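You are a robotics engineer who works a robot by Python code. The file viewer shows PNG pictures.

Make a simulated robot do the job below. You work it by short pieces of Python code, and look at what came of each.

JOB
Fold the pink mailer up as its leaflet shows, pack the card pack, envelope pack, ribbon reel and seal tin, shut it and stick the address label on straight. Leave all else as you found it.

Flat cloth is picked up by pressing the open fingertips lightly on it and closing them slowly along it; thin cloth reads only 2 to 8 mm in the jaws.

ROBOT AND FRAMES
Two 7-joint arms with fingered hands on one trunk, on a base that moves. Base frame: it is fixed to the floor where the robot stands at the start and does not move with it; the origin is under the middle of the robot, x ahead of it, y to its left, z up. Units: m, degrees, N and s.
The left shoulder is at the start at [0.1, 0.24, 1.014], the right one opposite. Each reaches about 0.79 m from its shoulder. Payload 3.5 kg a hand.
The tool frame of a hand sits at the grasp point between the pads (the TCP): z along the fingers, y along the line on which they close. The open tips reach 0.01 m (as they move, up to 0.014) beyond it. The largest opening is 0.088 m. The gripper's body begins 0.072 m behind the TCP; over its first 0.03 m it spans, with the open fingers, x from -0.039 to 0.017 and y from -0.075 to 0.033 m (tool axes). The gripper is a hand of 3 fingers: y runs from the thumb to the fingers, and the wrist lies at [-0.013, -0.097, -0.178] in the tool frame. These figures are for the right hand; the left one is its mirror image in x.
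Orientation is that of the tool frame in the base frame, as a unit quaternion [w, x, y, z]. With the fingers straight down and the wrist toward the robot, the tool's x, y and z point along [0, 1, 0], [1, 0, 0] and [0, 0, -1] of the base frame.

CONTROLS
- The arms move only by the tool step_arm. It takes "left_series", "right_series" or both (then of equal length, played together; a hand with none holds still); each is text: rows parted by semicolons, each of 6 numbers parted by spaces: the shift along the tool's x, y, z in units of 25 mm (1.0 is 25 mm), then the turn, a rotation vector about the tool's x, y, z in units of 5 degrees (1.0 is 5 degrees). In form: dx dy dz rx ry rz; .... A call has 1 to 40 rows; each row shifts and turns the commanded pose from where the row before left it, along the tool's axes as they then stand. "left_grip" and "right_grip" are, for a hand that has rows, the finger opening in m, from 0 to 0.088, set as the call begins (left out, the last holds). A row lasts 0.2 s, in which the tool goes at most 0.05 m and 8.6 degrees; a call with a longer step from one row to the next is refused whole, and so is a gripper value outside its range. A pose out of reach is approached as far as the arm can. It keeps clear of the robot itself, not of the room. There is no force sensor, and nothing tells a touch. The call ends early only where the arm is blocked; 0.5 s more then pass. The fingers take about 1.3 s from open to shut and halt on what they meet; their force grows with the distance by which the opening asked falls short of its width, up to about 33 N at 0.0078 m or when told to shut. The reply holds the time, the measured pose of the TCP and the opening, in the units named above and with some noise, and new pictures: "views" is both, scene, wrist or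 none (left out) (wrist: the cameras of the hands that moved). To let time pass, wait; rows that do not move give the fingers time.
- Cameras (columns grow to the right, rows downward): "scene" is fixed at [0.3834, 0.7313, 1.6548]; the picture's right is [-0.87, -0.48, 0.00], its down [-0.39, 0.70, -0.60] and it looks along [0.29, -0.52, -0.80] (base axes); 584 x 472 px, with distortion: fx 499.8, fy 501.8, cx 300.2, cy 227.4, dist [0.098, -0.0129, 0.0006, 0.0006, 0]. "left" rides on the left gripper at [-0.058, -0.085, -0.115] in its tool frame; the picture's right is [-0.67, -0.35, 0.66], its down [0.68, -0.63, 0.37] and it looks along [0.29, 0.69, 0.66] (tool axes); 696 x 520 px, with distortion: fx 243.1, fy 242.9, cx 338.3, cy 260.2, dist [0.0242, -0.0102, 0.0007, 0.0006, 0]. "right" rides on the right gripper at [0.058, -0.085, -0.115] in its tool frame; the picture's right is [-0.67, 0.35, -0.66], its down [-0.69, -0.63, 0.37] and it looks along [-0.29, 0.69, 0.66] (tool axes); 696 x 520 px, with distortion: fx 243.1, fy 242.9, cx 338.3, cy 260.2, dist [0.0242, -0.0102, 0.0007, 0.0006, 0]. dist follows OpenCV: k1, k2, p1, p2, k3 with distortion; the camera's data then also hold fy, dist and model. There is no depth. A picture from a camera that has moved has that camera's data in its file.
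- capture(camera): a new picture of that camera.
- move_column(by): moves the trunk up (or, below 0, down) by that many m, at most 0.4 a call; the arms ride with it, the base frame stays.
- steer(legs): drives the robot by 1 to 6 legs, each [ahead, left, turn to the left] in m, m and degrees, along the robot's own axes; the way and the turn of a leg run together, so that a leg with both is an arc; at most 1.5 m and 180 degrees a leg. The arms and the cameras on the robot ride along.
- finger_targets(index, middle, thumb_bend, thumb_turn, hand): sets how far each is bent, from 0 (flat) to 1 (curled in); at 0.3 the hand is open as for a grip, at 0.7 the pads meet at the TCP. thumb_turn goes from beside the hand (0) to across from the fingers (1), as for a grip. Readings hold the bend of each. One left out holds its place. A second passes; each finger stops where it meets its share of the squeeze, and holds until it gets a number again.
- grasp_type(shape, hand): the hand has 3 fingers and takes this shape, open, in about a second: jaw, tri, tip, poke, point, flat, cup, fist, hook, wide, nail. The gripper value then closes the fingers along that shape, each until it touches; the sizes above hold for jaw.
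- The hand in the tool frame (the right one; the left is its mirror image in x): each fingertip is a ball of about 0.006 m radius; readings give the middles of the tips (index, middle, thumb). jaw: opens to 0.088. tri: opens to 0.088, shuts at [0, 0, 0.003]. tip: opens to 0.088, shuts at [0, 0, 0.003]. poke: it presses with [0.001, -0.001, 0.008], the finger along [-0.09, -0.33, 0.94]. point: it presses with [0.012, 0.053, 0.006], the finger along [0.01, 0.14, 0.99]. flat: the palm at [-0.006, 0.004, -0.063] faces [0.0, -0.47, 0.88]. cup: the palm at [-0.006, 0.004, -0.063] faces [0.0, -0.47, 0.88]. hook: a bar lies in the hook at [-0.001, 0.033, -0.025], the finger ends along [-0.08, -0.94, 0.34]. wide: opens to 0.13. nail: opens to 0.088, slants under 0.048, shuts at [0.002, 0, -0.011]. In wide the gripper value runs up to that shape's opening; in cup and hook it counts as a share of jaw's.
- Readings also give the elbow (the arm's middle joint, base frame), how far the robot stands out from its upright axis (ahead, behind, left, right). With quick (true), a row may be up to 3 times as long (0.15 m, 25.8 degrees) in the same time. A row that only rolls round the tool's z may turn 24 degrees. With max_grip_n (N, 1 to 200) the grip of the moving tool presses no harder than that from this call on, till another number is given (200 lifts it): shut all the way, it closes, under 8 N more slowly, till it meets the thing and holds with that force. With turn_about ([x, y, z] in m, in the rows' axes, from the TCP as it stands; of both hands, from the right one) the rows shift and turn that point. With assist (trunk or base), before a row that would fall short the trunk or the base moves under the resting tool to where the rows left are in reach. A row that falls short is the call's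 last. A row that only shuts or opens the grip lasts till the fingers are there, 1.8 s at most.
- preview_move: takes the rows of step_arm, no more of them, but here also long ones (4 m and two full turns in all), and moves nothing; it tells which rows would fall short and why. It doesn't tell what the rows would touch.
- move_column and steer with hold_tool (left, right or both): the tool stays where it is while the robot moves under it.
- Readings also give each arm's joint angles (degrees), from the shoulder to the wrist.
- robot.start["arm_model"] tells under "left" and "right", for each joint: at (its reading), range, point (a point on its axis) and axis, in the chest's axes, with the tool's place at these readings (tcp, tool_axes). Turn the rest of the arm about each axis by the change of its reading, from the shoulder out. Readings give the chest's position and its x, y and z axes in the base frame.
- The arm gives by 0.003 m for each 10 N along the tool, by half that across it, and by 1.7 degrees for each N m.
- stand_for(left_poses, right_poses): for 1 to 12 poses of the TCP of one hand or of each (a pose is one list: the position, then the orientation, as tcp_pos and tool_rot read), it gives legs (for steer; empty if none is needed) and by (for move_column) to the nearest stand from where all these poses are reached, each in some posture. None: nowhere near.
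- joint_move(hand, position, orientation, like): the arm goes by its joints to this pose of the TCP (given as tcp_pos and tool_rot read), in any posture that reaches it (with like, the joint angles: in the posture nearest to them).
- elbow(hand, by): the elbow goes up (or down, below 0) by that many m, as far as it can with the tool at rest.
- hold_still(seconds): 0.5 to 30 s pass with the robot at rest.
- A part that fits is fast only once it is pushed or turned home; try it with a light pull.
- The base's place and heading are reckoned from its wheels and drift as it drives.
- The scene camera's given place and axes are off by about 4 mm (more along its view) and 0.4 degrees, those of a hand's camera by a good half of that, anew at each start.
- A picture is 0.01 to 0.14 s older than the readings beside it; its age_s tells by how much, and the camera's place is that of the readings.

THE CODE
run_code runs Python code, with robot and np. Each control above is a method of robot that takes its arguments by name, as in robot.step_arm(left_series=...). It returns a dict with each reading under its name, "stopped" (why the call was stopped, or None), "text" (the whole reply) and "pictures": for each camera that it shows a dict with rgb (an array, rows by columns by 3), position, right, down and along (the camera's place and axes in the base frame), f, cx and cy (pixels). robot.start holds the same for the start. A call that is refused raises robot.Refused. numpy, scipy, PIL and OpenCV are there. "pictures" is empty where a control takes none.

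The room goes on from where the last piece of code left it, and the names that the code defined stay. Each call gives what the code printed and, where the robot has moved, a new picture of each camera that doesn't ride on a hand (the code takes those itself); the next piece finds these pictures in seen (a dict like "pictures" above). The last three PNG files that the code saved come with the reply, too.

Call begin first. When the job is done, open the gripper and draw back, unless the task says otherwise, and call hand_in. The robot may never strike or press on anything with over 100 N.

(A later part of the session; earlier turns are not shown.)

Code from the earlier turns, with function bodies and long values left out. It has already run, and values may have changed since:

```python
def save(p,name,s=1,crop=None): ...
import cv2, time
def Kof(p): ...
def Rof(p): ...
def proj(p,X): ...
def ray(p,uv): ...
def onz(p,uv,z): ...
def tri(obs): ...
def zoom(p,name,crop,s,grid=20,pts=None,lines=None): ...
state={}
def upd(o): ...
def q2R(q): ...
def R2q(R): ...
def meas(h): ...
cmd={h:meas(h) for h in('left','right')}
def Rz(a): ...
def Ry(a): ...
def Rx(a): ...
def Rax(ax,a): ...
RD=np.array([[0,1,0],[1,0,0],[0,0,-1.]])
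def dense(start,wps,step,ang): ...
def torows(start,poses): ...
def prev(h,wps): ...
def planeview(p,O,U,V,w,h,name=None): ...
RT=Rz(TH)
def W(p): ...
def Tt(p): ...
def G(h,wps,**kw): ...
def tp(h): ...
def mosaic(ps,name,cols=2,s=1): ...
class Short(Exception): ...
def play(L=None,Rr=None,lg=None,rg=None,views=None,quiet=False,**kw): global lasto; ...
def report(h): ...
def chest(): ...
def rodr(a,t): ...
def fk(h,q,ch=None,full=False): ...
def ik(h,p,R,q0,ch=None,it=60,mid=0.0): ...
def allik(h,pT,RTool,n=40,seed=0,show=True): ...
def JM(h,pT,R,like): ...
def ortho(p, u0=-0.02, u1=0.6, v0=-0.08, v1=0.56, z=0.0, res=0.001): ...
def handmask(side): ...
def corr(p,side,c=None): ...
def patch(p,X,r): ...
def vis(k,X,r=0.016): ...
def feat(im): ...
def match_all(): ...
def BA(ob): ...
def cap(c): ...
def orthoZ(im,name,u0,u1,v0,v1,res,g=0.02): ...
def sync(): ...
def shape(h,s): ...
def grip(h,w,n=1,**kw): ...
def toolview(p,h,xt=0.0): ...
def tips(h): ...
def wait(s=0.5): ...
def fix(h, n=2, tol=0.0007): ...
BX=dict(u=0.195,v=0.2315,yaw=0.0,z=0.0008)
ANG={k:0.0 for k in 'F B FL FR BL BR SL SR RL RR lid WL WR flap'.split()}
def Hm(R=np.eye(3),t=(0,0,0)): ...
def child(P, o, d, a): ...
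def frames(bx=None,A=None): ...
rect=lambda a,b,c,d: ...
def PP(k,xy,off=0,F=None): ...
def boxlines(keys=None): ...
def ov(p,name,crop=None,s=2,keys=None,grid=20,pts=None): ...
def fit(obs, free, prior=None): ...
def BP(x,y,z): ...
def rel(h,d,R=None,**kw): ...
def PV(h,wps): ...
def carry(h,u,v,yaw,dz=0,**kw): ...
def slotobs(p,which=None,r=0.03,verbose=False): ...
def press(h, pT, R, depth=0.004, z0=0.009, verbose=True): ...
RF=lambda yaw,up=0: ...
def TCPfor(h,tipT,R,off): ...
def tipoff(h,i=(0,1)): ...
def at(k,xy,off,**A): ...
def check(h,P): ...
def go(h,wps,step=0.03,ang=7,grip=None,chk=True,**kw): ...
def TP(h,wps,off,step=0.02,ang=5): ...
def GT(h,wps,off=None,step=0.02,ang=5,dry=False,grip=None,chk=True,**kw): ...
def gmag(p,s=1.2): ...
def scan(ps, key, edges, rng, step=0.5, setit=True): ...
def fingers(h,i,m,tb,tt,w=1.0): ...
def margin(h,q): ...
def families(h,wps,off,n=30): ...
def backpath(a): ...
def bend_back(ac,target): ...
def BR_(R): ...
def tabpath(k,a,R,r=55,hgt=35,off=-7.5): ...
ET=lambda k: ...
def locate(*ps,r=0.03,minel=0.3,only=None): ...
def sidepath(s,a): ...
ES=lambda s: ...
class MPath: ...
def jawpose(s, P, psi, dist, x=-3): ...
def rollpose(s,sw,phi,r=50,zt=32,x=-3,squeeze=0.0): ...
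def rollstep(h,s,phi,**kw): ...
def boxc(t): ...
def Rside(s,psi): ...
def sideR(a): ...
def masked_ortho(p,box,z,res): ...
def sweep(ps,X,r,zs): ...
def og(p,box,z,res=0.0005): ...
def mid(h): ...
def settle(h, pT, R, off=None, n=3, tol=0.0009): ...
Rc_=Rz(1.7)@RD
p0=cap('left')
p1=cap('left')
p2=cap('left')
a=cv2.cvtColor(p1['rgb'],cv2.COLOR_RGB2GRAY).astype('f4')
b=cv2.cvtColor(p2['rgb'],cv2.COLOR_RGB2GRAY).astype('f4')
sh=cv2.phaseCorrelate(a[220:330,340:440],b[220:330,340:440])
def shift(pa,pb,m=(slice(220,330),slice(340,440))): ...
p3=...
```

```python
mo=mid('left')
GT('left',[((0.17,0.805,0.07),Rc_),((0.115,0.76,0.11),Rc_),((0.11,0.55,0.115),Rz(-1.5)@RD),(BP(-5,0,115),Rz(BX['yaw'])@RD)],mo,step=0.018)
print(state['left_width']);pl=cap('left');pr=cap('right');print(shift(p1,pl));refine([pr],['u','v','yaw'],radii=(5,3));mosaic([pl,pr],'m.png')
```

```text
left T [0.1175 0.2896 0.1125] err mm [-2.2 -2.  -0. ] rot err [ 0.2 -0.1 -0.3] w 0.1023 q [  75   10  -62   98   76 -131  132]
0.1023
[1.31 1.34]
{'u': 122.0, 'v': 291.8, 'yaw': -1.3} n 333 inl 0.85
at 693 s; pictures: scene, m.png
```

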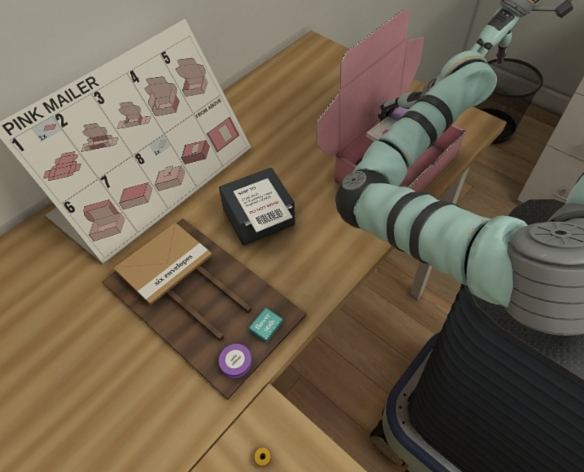

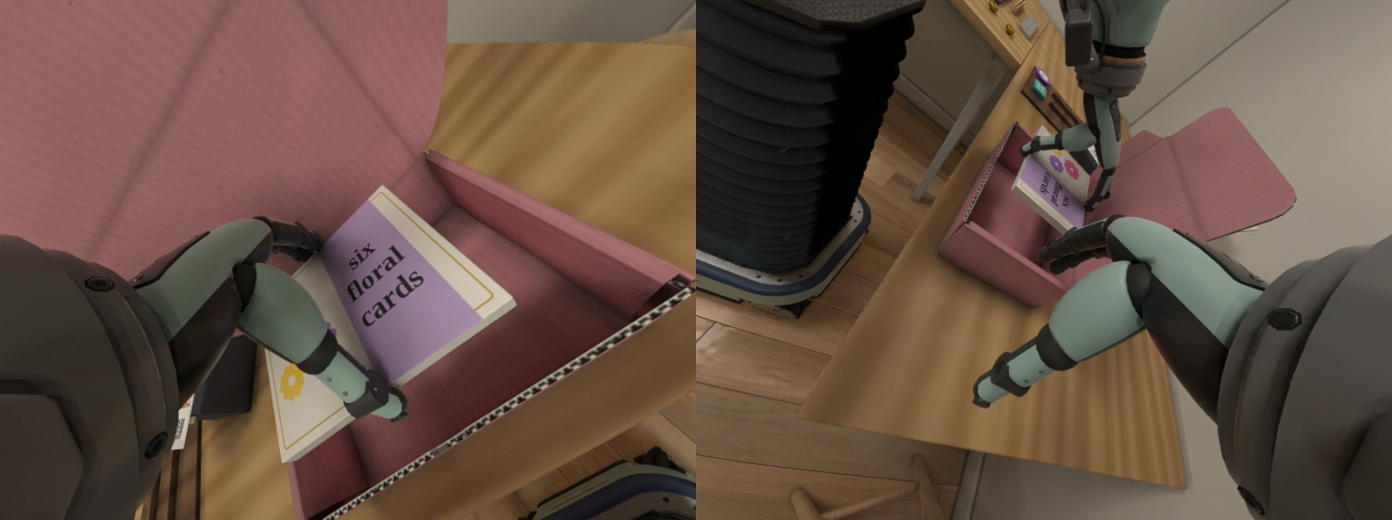

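```python
print(Tt(state['left_elbow']));Rb_=Rz(BX['yaw'])@RD
GT('left',[(BP(4,0,100),Rb_),(BP(4,0,30),Rb_)],mo,step=0.012);settle('left',BP(4,0,24),Rb_,mo,n=2);t=boxc(tips('left'));print(t,Tt(state['left_elbow']))
rel('left',(0,0,-(t[:,2].min()-9.8)/1000),step=0.004);print(boxc(tips('left')))
grip('left',0.116,3,max_grip_n=200);wait(0.5);print(boxc(tips('left')))
rel('left',(0,0,0.02),step=0.005);rel('left',(-0.005,0,0.085),step=0.015)
pl=cap('left');save(pl,'l.png',1.5)
```

```text
[0.0171 0.5876 0.2329]
left T [0.1275 0.2906 0.0261] err mm [-0.9 -1.2 -1.5] rot err [ 0.3  0.  -0.1] w 0.1023 q [  68    9  -70   91   60 -114  124]
settled [0.3 0.  0.7] [ 0.1  0.5 -0. ]
[[ 61.8  -5.8  23.2]
 [ 61.7   8.9  21.2]
 [-53.6  -1.4  26.5]] [0.0001 0.5954 0.1921]
left T [0.1288 0.2917 0.0102] err mm [-0.6 -2.3 -0.6] rot err [ 0.4  0.3 -0.2] w 0.102 q [  67    9  -71   89   58 -111  122]
[[ 62.6  -5.5  11.6]
 [ 61.8   8.1   8.4]
 [-53.4  -1.6  14.5]]
left T [0.1285 0.2915 0.0106] err mm [-0.9 -2.5 -0.2] rot err [ 0.4  0.3 -0.2] w 0.1184 q [  67    9  -71   89   58 -111  122]
[[ 69.6  -5.1  17.6]
 [ 71.7   9.2  16. ]
 [-58.8  -1.3  19.1]]
left T [0.1278 0.2907 0.031 ] err mm [-1.6 -3.2  0.2] rot err [ 0.4  0.3 -0.2] w 0.1179 q [  68    9  -69   91   61 -114  123]
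left T [0.1238 0.2925 0.1164] err mm [-0.6 -1.5  0.6] rot err [ 0.4  0.3 -0.2] w 0.1179 q [  74    9  -61   97   76 -131  130]
at 702 s; pictures: scene, l.png
```

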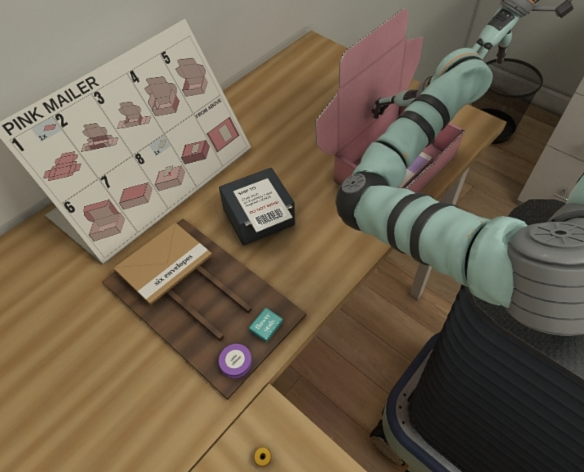

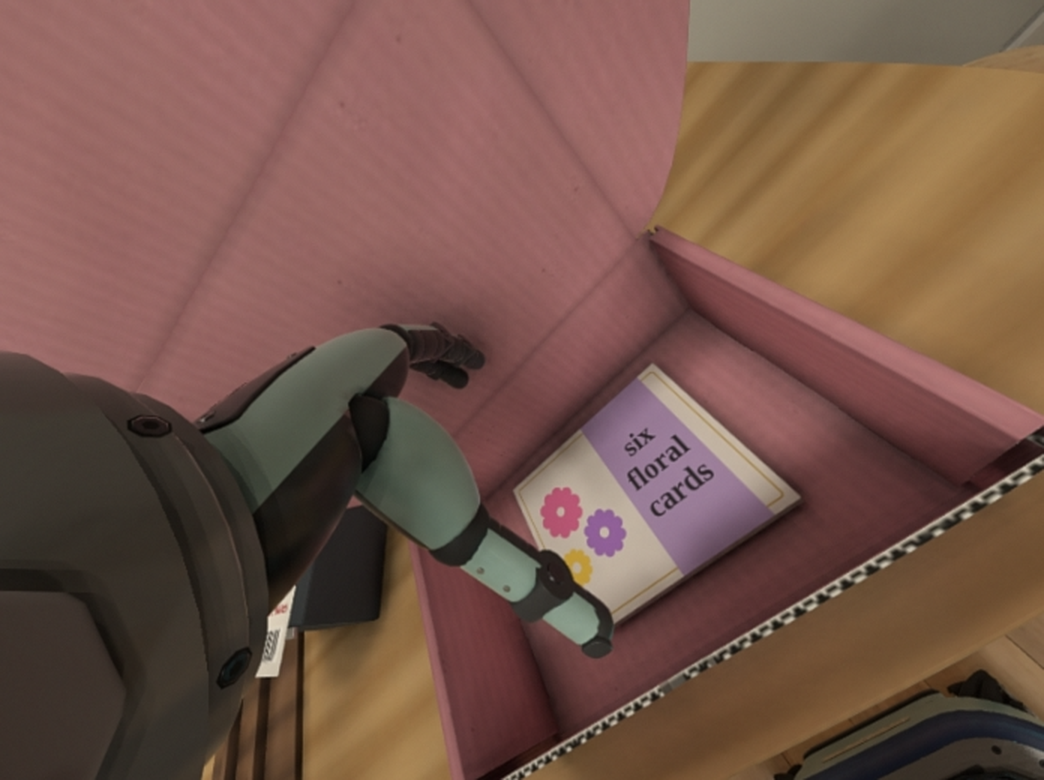

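```python
Re=Rz(-1.6)@RD;E=np.array([0.312,0.8065,0.0]);mo=mid('left')
GT('left',[((0.11,0.55,0.125),RD),((0.13,0.80,0.11),Re),(E+[0,0,0.08],Re),(E+[0,0,0.055],Re)],mo,step=0.03,grip=0.122)
settle('left',E+[0,0,0.042],Re);print(tips('left'))
pl=cap('left');box=(0.23,0.39,0.71,0.90);orthoZ(ortho(pl,*box,z=0.028,res=0.00025),'l.png',*box,0.00025,0.01)
```

```text
left T [0.3169 0.8021 0.0498] err mm [ 3.8 -4.   2. ] rot err [ 0.4 -0.3 -0.4] w 0.1219 q [ 50  55 -32  66  76 -64  27]
settled [-0.6  0.4 -0.8] [ 0.  -0.3 -0.4]
[[0.3781 0.7988 0.0409]
 [0.3795 0.8122 0.0406]
 [0.2441 0.8083 0.0417]]
at 711 s; pictures: scene, l.png
```

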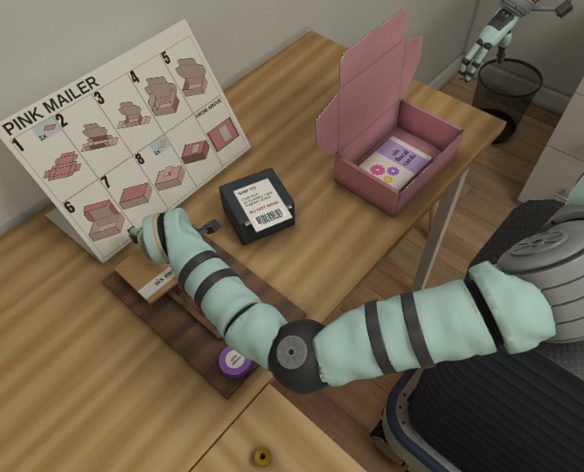

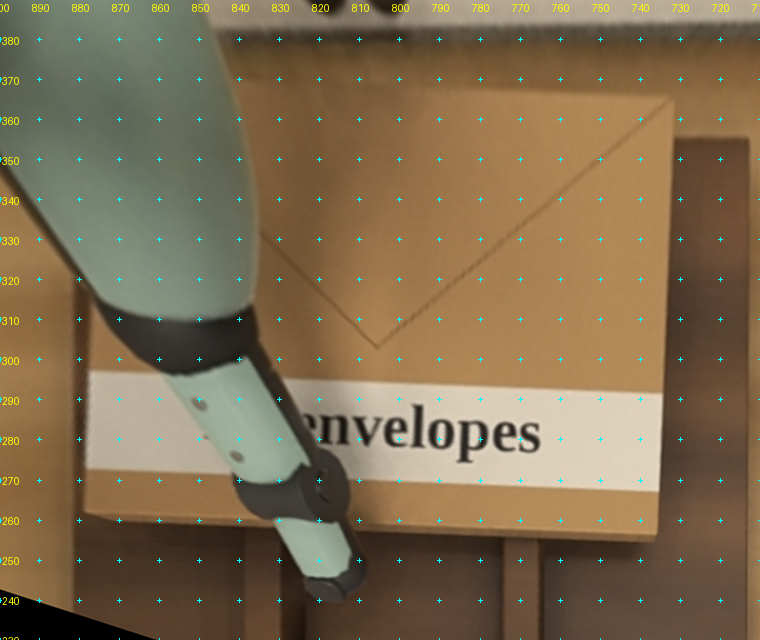

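```python
rel('left',(0.0025,-0.001,-0.016),step=0.004);print(tips('left'))
grip('left',0.0,2,max_grip_n=14);wait(0.7);print(state['left_width'],tips('left'))
p0=cap('left')
rel('left',(0,0,0.015),step=0.004);wait(0.5);p1=cap('left');print(state['left_width'],tips('left'))
for i in range(2):
    wait(1.5);p3=cap('left');print(state['left_width'],shift(p1,p3,(slice(250,400),slice(380,520))))
mosaic([p0,p3],'m.png')
```

```text
left T [0.3156 0.803  0.0172] err mm [ 2.3 -3.4  3.5] rot err [ 0.5 -0.1 -0.5] w 0.1219 q [ 48  53 -32  63  74 -59  24]
[[0.3816 0.7961 0.0261]
 [0.383  0.8094 0.0258]
 [0.2476 0.8056 0.0269]]
left T [0.3136 0.8044 0.0174] err mm [ 0.3 -2.   3.7] rot err [ 0.5  0.  -0.5] w 0.1116 q [ 48  53 -32  63  74 -59  24]
0.1082 [[0.3724 0.7976 0.0217]
 [0.3738 0.8127 0.02  ]
 [0.2518 0.8076 0.0225]]
left T [0.3126 0.8047 0.0316] err mm [-0.7 -1.7  2.9] rot err [ 0.5 -0.1 -0.5] w 0.1077 q [ 48  54 -32  64  75 -61  25]
0.1077 [[0.3714 0.7962 0.0362]
 [0.3727 0.8126 0.0339]
 [0.2515 0.8067 0.0368]]
0.1072 [-0.47 -0.98]
0.1078 [-0.93 -1.02]
at 718 s; pictures: scene, m.png
```

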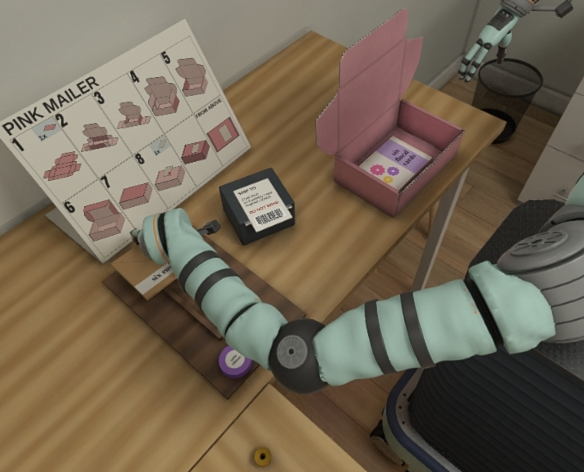

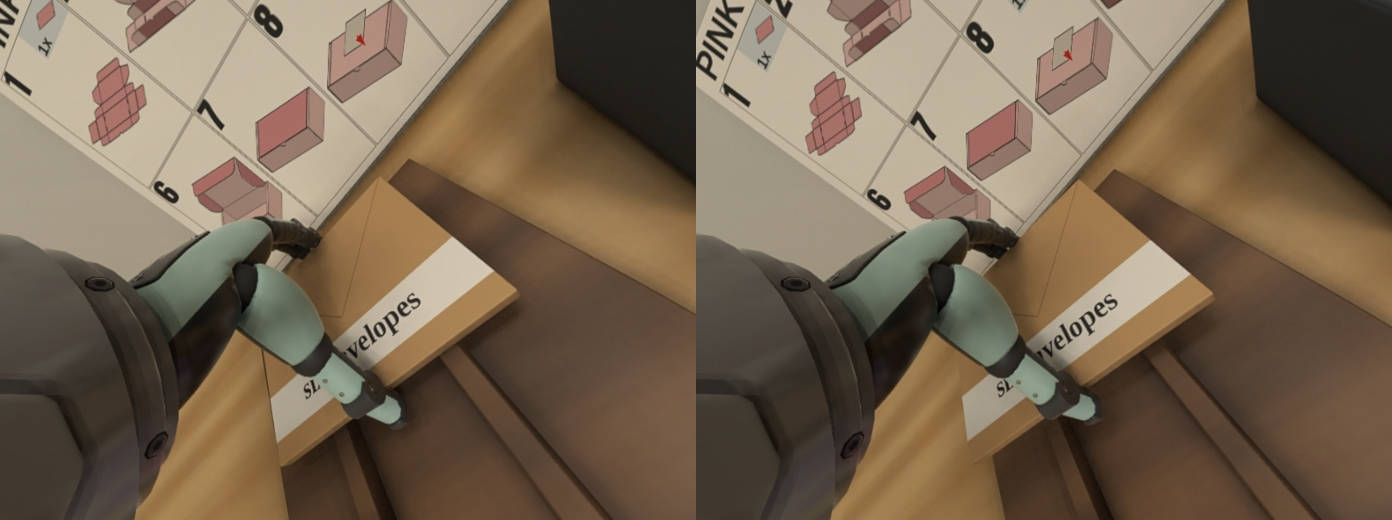

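```python
import time, inspect
print(tp('left'), tips('left'), mid('left'))
print(BX, ANG)
pl=cap('left'); pr=cap('right')
save(pl['rgb'],'l.png') if False else None
```

```text
(array([0.3126, 0.8047, 0.0314]), array([[ 0.0357,  0.9993,  0.0056],
       [ 0.9994, -0.0357,  0.0005],
       [ 0.0007,  0.0056, -1.    ]])) [[0.372  0.7968 0.0363]
 [0.3726 0.8125 0.0338]
 [0.2524 0.8075 0.035 ]] [ 0.0014 -0.0002 -0.0036]
{'u': 0.1219583150105184, 'v': 0.29183318046837015, 'yaw': -1.27224522221782, 'z': 0.0008} {'F': 87.68490129170854, 'B': 89.07881610092079, 'FL': 90, 'FR': 90, 'BL': 90, 'BR': 90, 'SL': 90, 'SR': 90, 'RL': 178, 'RR': 178, 'lid': -2.910051540609041, 'WL': 2.2436985262448514, 'WR': 0.0, 'flap': 0.0}
at 718 s; pictures: none, as the robot has not moved
```

```python
save(pl,'l.png',2); save(pr,'r.png',2)
ps=robot.capture(camera='scene')['pictures']['scene']; save(ps,'s.png',2)
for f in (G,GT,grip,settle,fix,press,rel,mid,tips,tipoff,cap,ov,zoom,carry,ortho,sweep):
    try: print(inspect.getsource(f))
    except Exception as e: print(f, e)
```

```text
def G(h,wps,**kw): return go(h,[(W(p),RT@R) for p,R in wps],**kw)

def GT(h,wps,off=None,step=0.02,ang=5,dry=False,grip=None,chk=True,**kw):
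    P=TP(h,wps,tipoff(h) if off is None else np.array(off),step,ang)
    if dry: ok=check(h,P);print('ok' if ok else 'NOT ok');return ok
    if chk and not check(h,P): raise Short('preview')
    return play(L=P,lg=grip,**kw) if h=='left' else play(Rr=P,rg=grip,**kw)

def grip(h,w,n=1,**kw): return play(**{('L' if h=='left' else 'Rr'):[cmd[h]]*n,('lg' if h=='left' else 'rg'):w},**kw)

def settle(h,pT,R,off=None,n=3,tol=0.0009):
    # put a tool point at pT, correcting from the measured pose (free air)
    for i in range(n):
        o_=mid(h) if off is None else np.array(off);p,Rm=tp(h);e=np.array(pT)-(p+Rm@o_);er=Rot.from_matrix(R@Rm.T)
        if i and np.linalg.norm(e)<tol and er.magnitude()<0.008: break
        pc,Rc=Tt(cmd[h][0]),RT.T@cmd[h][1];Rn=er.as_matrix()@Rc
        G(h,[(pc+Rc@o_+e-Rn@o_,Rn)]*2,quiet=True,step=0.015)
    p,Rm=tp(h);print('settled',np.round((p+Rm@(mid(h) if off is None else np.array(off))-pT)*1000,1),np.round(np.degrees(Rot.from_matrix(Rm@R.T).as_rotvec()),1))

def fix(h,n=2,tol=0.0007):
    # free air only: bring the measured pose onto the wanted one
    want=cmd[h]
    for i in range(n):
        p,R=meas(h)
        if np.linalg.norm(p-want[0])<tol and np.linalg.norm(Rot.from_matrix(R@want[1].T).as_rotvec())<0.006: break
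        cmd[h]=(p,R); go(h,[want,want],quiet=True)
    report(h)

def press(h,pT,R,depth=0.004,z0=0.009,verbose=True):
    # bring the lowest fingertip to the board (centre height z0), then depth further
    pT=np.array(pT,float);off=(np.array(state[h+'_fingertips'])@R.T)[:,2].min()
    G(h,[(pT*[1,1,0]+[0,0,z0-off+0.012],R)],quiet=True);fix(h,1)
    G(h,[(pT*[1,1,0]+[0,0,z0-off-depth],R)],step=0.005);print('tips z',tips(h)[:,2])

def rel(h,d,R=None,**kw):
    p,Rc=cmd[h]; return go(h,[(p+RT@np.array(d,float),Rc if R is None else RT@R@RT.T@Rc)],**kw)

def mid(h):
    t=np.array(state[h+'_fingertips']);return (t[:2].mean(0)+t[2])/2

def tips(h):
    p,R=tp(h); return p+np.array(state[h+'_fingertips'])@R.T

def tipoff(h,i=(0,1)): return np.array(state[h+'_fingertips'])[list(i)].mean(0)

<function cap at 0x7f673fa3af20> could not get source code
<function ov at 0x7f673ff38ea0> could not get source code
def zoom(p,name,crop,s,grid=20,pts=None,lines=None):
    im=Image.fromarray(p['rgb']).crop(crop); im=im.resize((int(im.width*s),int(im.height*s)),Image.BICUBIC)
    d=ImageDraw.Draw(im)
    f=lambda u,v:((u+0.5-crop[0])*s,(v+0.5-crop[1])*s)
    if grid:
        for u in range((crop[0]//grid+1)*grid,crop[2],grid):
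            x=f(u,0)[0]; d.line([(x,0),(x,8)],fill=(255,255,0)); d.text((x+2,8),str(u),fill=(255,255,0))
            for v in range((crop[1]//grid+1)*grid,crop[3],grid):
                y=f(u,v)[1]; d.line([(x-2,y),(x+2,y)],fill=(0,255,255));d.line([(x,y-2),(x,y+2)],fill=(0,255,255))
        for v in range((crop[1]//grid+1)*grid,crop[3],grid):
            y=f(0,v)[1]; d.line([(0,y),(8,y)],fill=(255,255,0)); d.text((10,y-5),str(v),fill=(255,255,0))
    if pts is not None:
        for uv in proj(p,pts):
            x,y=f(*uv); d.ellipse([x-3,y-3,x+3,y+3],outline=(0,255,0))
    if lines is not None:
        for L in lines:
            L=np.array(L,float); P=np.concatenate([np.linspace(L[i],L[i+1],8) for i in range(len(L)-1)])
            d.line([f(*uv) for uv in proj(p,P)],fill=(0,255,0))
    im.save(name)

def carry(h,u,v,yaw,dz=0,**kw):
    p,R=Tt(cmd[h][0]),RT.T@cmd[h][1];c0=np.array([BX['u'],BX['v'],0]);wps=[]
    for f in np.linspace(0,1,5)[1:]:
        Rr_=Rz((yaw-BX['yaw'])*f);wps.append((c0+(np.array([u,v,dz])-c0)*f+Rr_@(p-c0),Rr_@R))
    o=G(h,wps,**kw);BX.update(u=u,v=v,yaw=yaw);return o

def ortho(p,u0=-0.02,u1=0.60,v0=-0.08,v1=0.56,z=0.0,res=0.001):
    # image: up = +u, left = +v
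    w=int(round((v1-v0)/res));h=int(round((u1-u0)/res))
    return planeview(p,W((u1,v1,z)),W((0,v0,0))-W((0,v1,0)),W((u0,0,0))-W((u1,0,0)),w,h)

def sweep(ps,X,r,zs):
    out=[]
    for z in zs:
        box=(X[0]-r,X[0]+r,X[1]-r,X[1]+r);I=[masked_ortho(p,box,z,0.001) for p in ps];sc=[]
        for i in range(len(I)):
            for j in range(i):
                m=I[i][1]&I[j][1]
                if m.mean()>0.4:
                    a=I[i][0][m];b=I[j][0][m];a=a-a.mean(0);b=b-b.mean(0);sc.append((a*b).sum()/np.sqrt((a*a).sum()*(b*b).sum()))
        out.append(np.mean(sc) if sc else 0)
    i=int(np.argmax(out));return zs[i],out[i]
at 718 s; pictures: l.png, r.png, s.png
```

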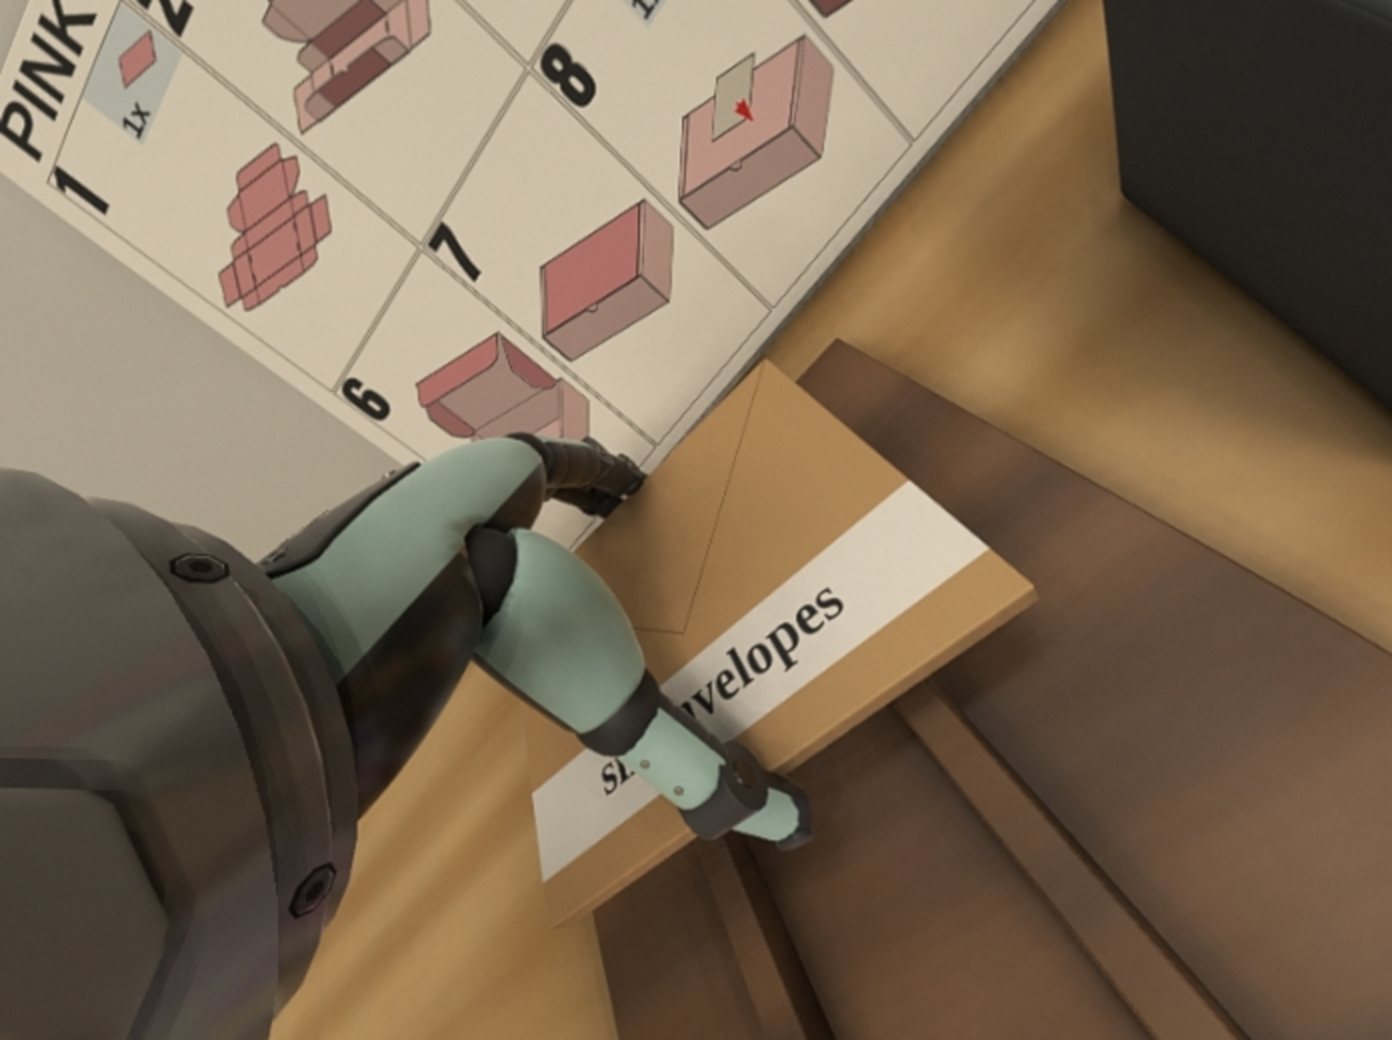

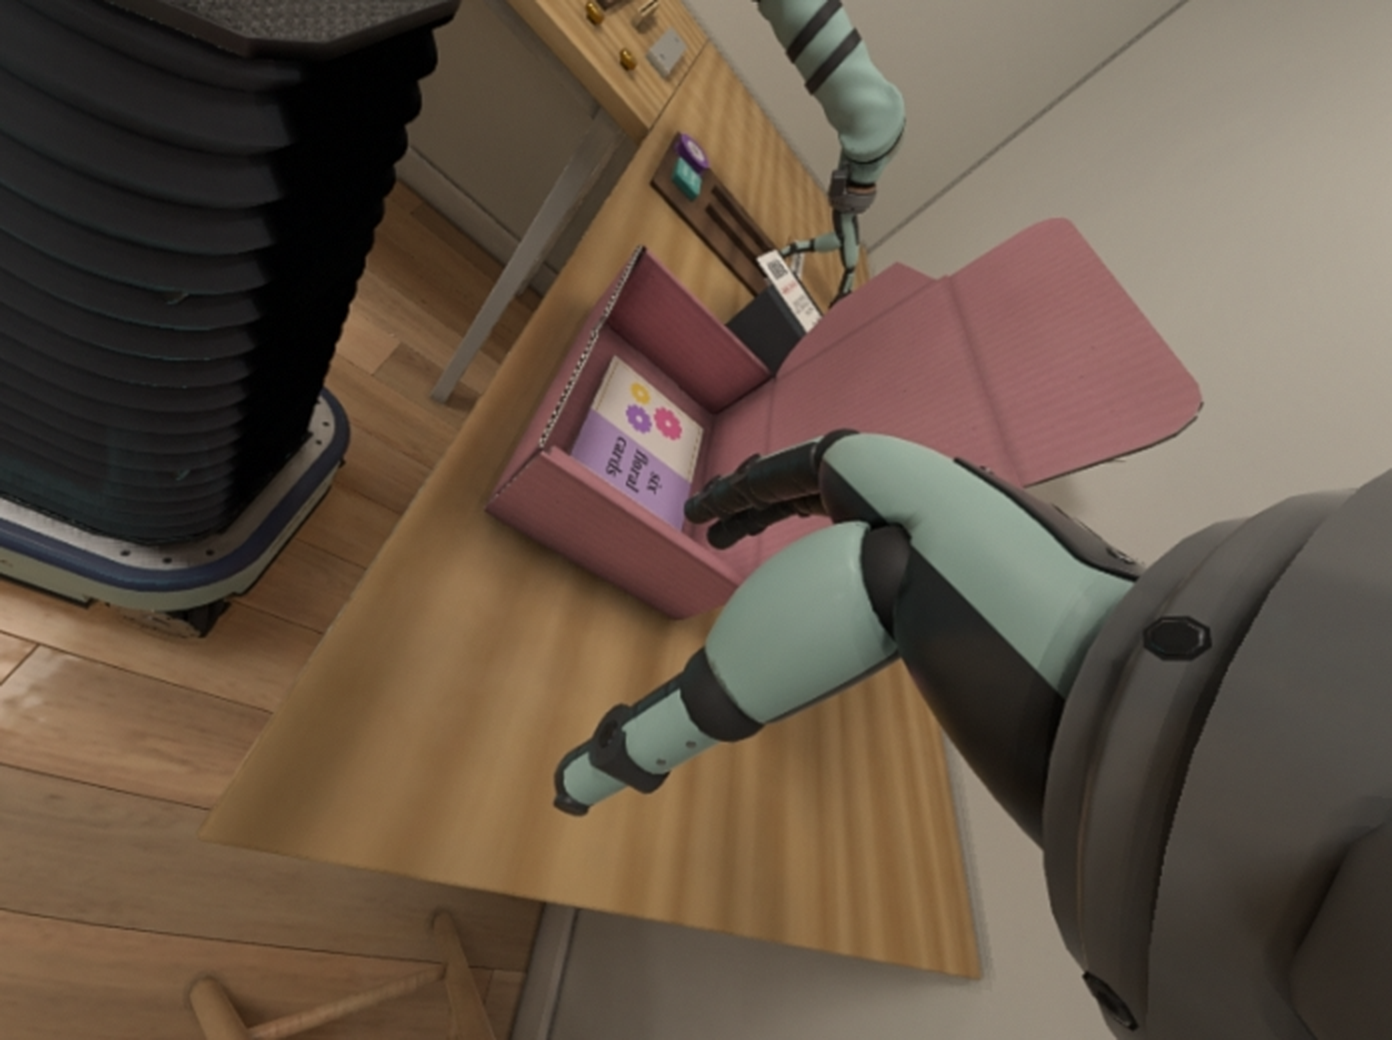

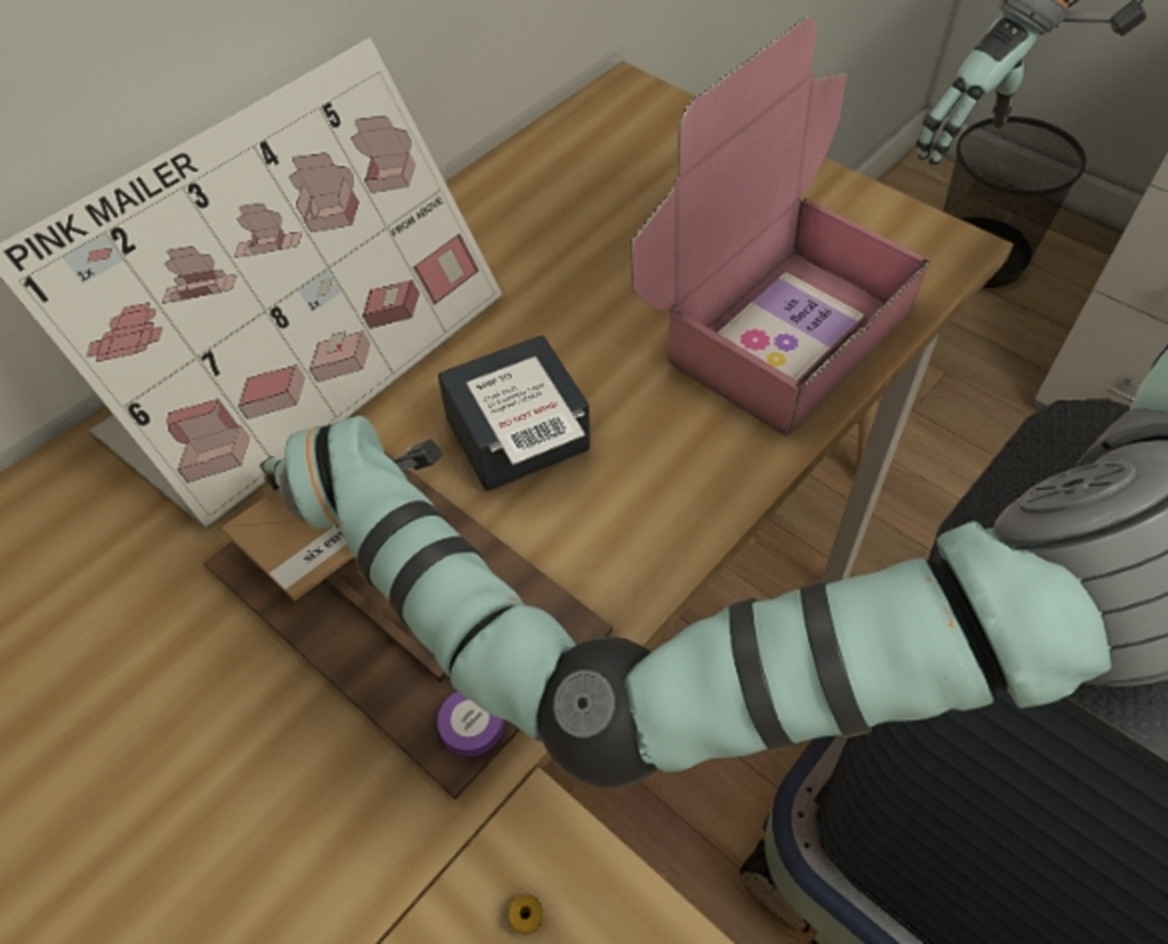

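```python
mo=mid('left'); Rb=Rz(BX['yaw'])@RD
p0=cap('left')
GT('left',[((0.30,0.806,0.05),Re),((0.17,0.805,0.07),Re),((0.115,0.76,0.11),Re),((0.11,0.55,0.115),Rb),(BP(-5,0,115),Rb)],off=mo,step=0.018)
pl=cap('left'); pr=cap('right')
print(shift(p0,pl))
mosaic([p0,pl,pr],'m.png',2,1)
print(boxc(tips('left')))
```

```text
left T [0.1149 0.2874 0.1102] err mm [-2.3 -3.2 -1.2] rot err [ 0.2 -0.3 -0.2] w 0.1048 q [  74    9  -62   98   76 -132  132]
[4.61 3.13]
[[ 50.8 -10.9 113.4]
 [ 50.7   4.7 112.2]
 [-67.8  -3.5 114.5]]
at 728 s; pictures: scene, m.png
```

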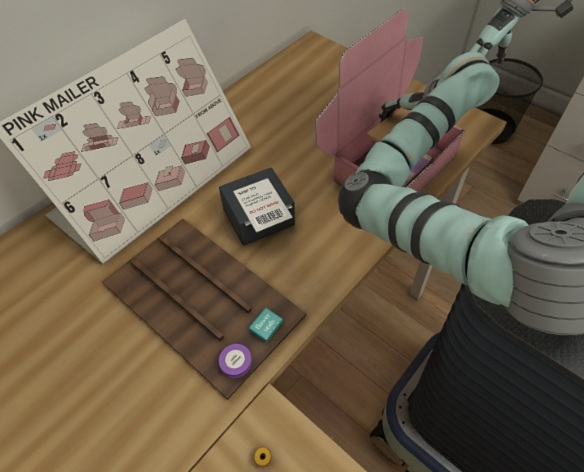

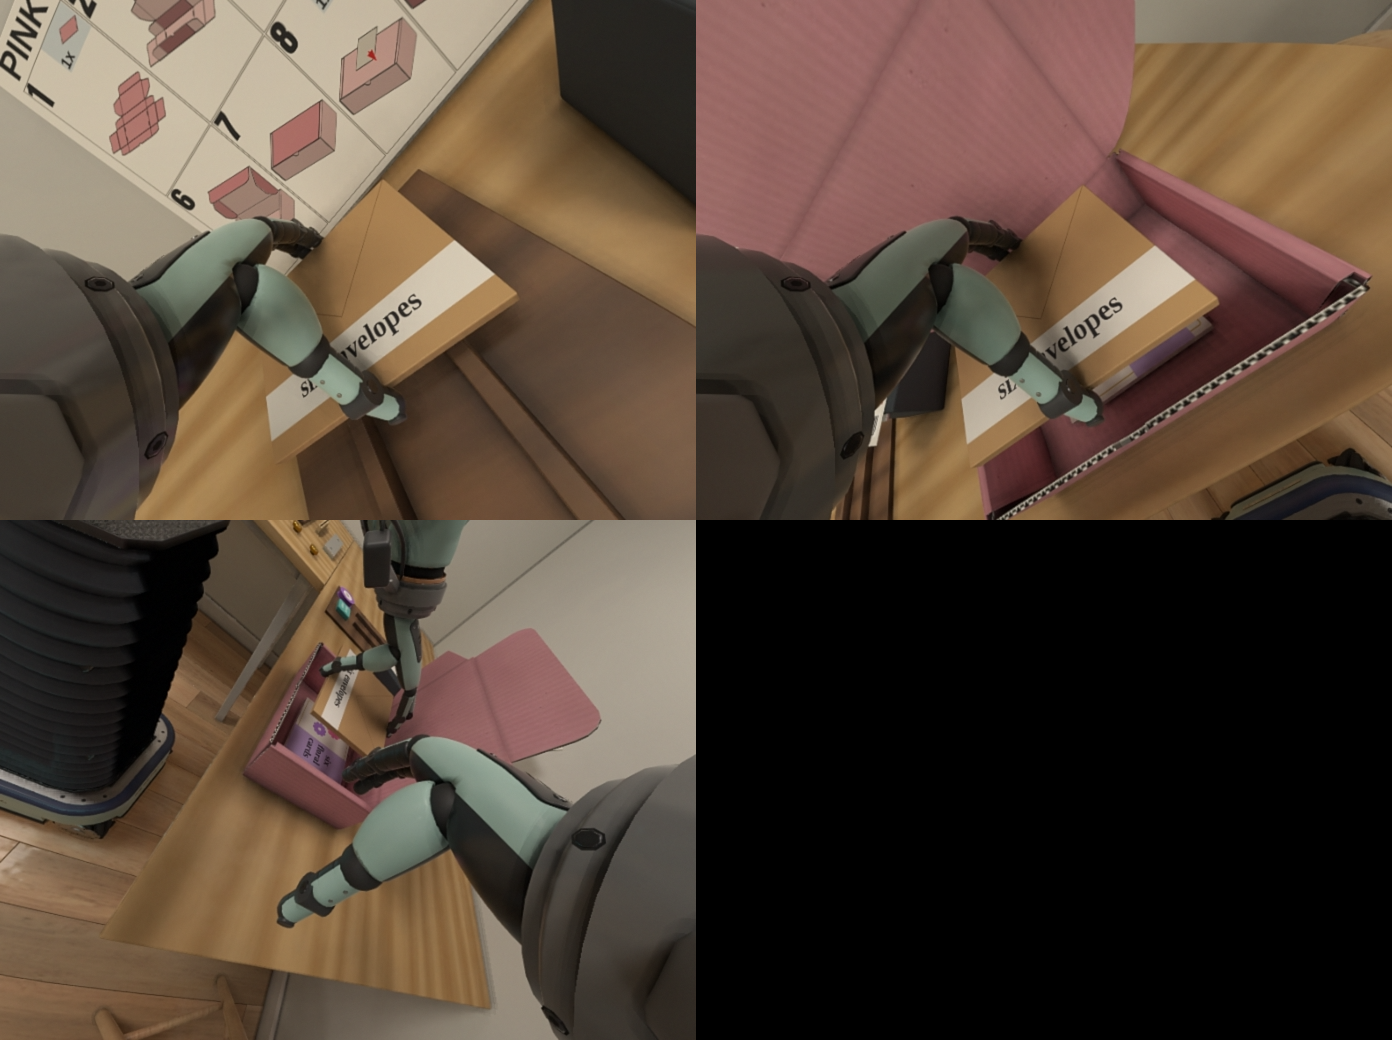

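```python
mo=mid('left')
settle('left',BP(4,0,95),Rb,n=2)
pc,Rc=Tt(cmd['left'][0]),RT.T@cmd['left'][1]
G('left',[(pc+[0,0,-0.045],Rc)],step=0.012)
print(boxc(tips('left')))
settle('left',BP(4,0,30),Rb,n=2)
print(boxc(tips('left')))
pl=cap('left'); pr=cap('right')
print(shift(p0,pl))
mosaic([pl,pr],'m.png',2,1)
```

```text
settled [ 0.1  1.1 -1.1] [ 0.2 -0.3  0.4]
left T [0.1288 0.2905 0.0479] err mm [-0.  -2.3  0.4] rot err [ 0.4 -0.2 -0. ] w 0.1048 q [  69    9  -68   92   62 -118  125]
[[ 64.7  -6.9  51.1]
 [ 64.5   8.7  49.9]
 [-53.9  -0.7  52.2]]
settled [-0.3  1.  -0.3] [-0.2  0.1 -0.2]
[[ 63.2  -6.2  29.1]
 [ 62.9   8.8  27.9]
 [-55.6   0.6  31. ]]
[4.34 3.7 ]
at 732 s; pictures: scene, m.png
```

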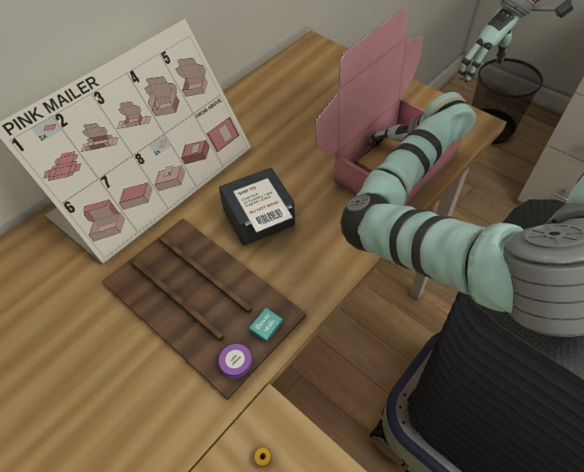

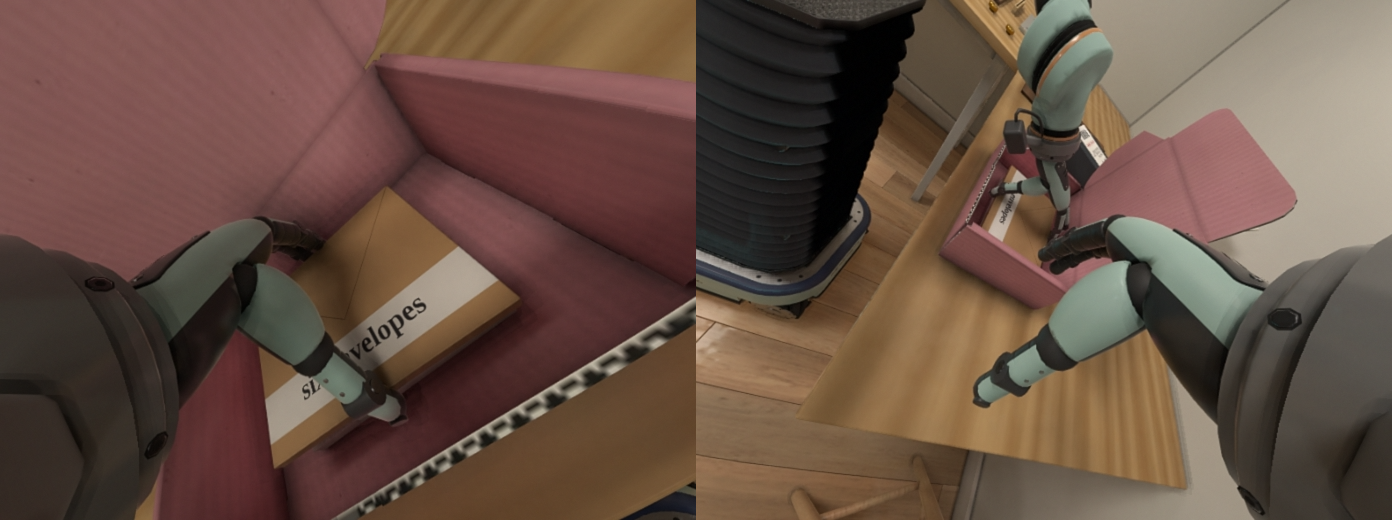

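```python
pc,Rc=Tt(cmd['left'][0]),RT.T@cmd['left'][1]
G('left',[(pc+[0,0,-0.016],Rc)],step=0.005)
print(boxc(tips('left')))
pa=cap('left'); print(shift(p0,pa))
grip('left',0.119,2,max_grip_n=200)
print(boxc(tips('left')))
pb=cap('left')
mosaic([pa,pb],'m.png',2,1)
```

```text
left T [0.1278 0.2897 0.0129] err mm [-0.5 -2.6  2.4] rot err [ 0.1 -0.6 -0.4] w 0.1053 q [  67    8  -71   89   56 -111  122]
[[ 64.3  -7.9  16.4]
 [ 63.6   7.3  15. ]
 [-53.8  -1.5  16.9]]
[0.6  0.21]
left T [0.1277 0.2909 0.0099] err mm [-0.5 -1.4 -0.6] rot err [ 0.3  0.  -0.4] w 0.1203 q [  66    8  -71   89   57 -111  122]
[[ 71.2  -6.2  17.7]
 [ 71.1   8.6  16.2]
 [-59.7  -0.3  18.1]]
at 735 s; pictures: scene, m.png
```

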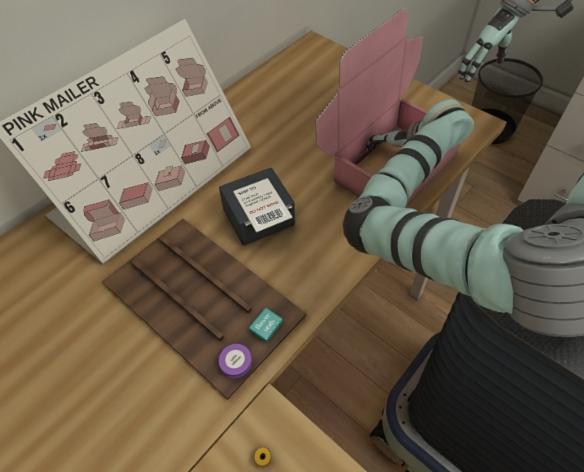

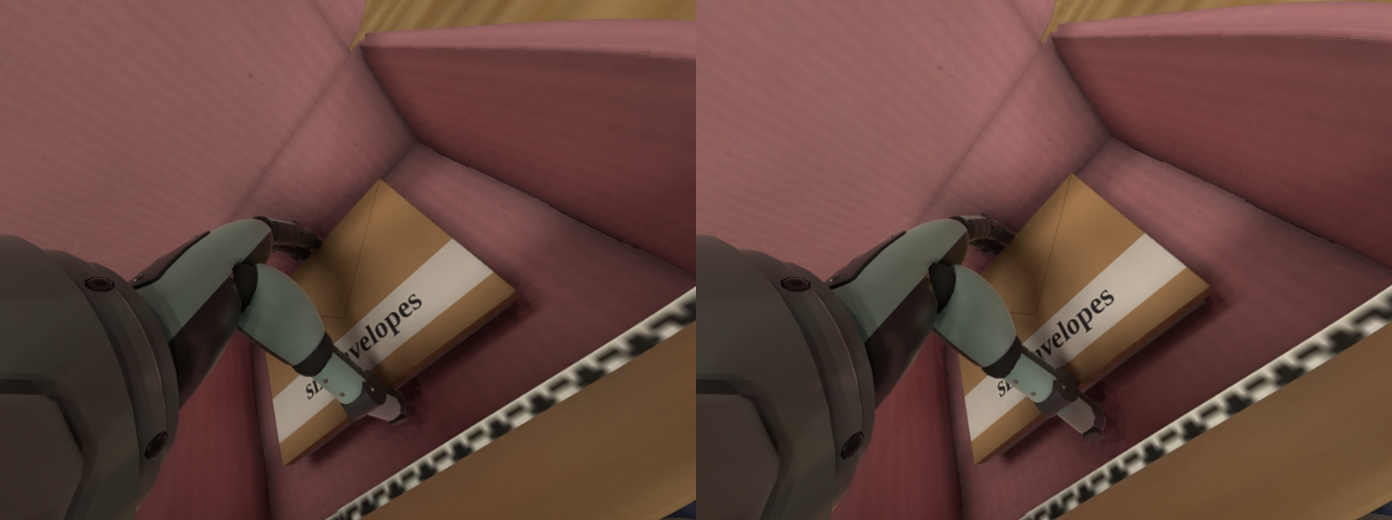

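```python
pc,Rc=Tt(cmd['left'][0]),RT.T@cmd['left'][1]
G('left',[(pc+[-0.001,0,0.03],Rc)],step=0.008,quiet=True)
G('left',[(pc+[-0.008,0,0.11],Rc)],step=0.02)
shape('left','jaw')
pa=cap('left'); pr=cap('right')
refine([pa,pr],['u','v','yaw','lid'])
print(BX,ANG['lid'])
G('left',[((0.10,0.40,0.13),RD),((0.08,0.70,0.13),RD),((0.074,0.855,0.08),RD)],step=0.035)
pb=cap('left')
ov(pa,'o.png',s=2)
zoom(pb,'z.png',(0,0,696,520),2,grid=0,pts=[W((0.074+0.027*np.cos(a),0.855+0.027*np.sin(a),0.022)) for a in np.radians(np.arange(0,360,30))]+[W((0.0785,0.774,0.0225))])
```

```text
left T [0.1173 0.2896 0.1187] err mm [-3.  -2.7 -1.8] rot err [ 0.4 -0.  -0.4] w 0.12 q [  75   10  -62   98   77 -132  132]
jaw [0.31, 0.3, 0.27, 0.97] [[-0.0057, 0.0502, 0.0018], [0.0088, 0.0511, 0.0035], [-0.0012, -0.0505, 0.0018]]
{'u': 123.2, 'v': 293.2, 'yaw': -1.0, 'lid': -3.5} n 628 inl 0.79
{'u': 0.12323894171094808, 'v': 0.2931685785264304, 'yaw': -0.9537889072982757, 'z': 0.0008} -3.5186723698254316
left T [0.0715 0.8509 0.0798] err mm [-2.5 -4.1 -0.2] rot err [ 0.1  0.1 -0.3] w 0.0852 q [-29 100  10 117  72 -35  50]
at 744 s; pictures: scene, o.png, z.png
```

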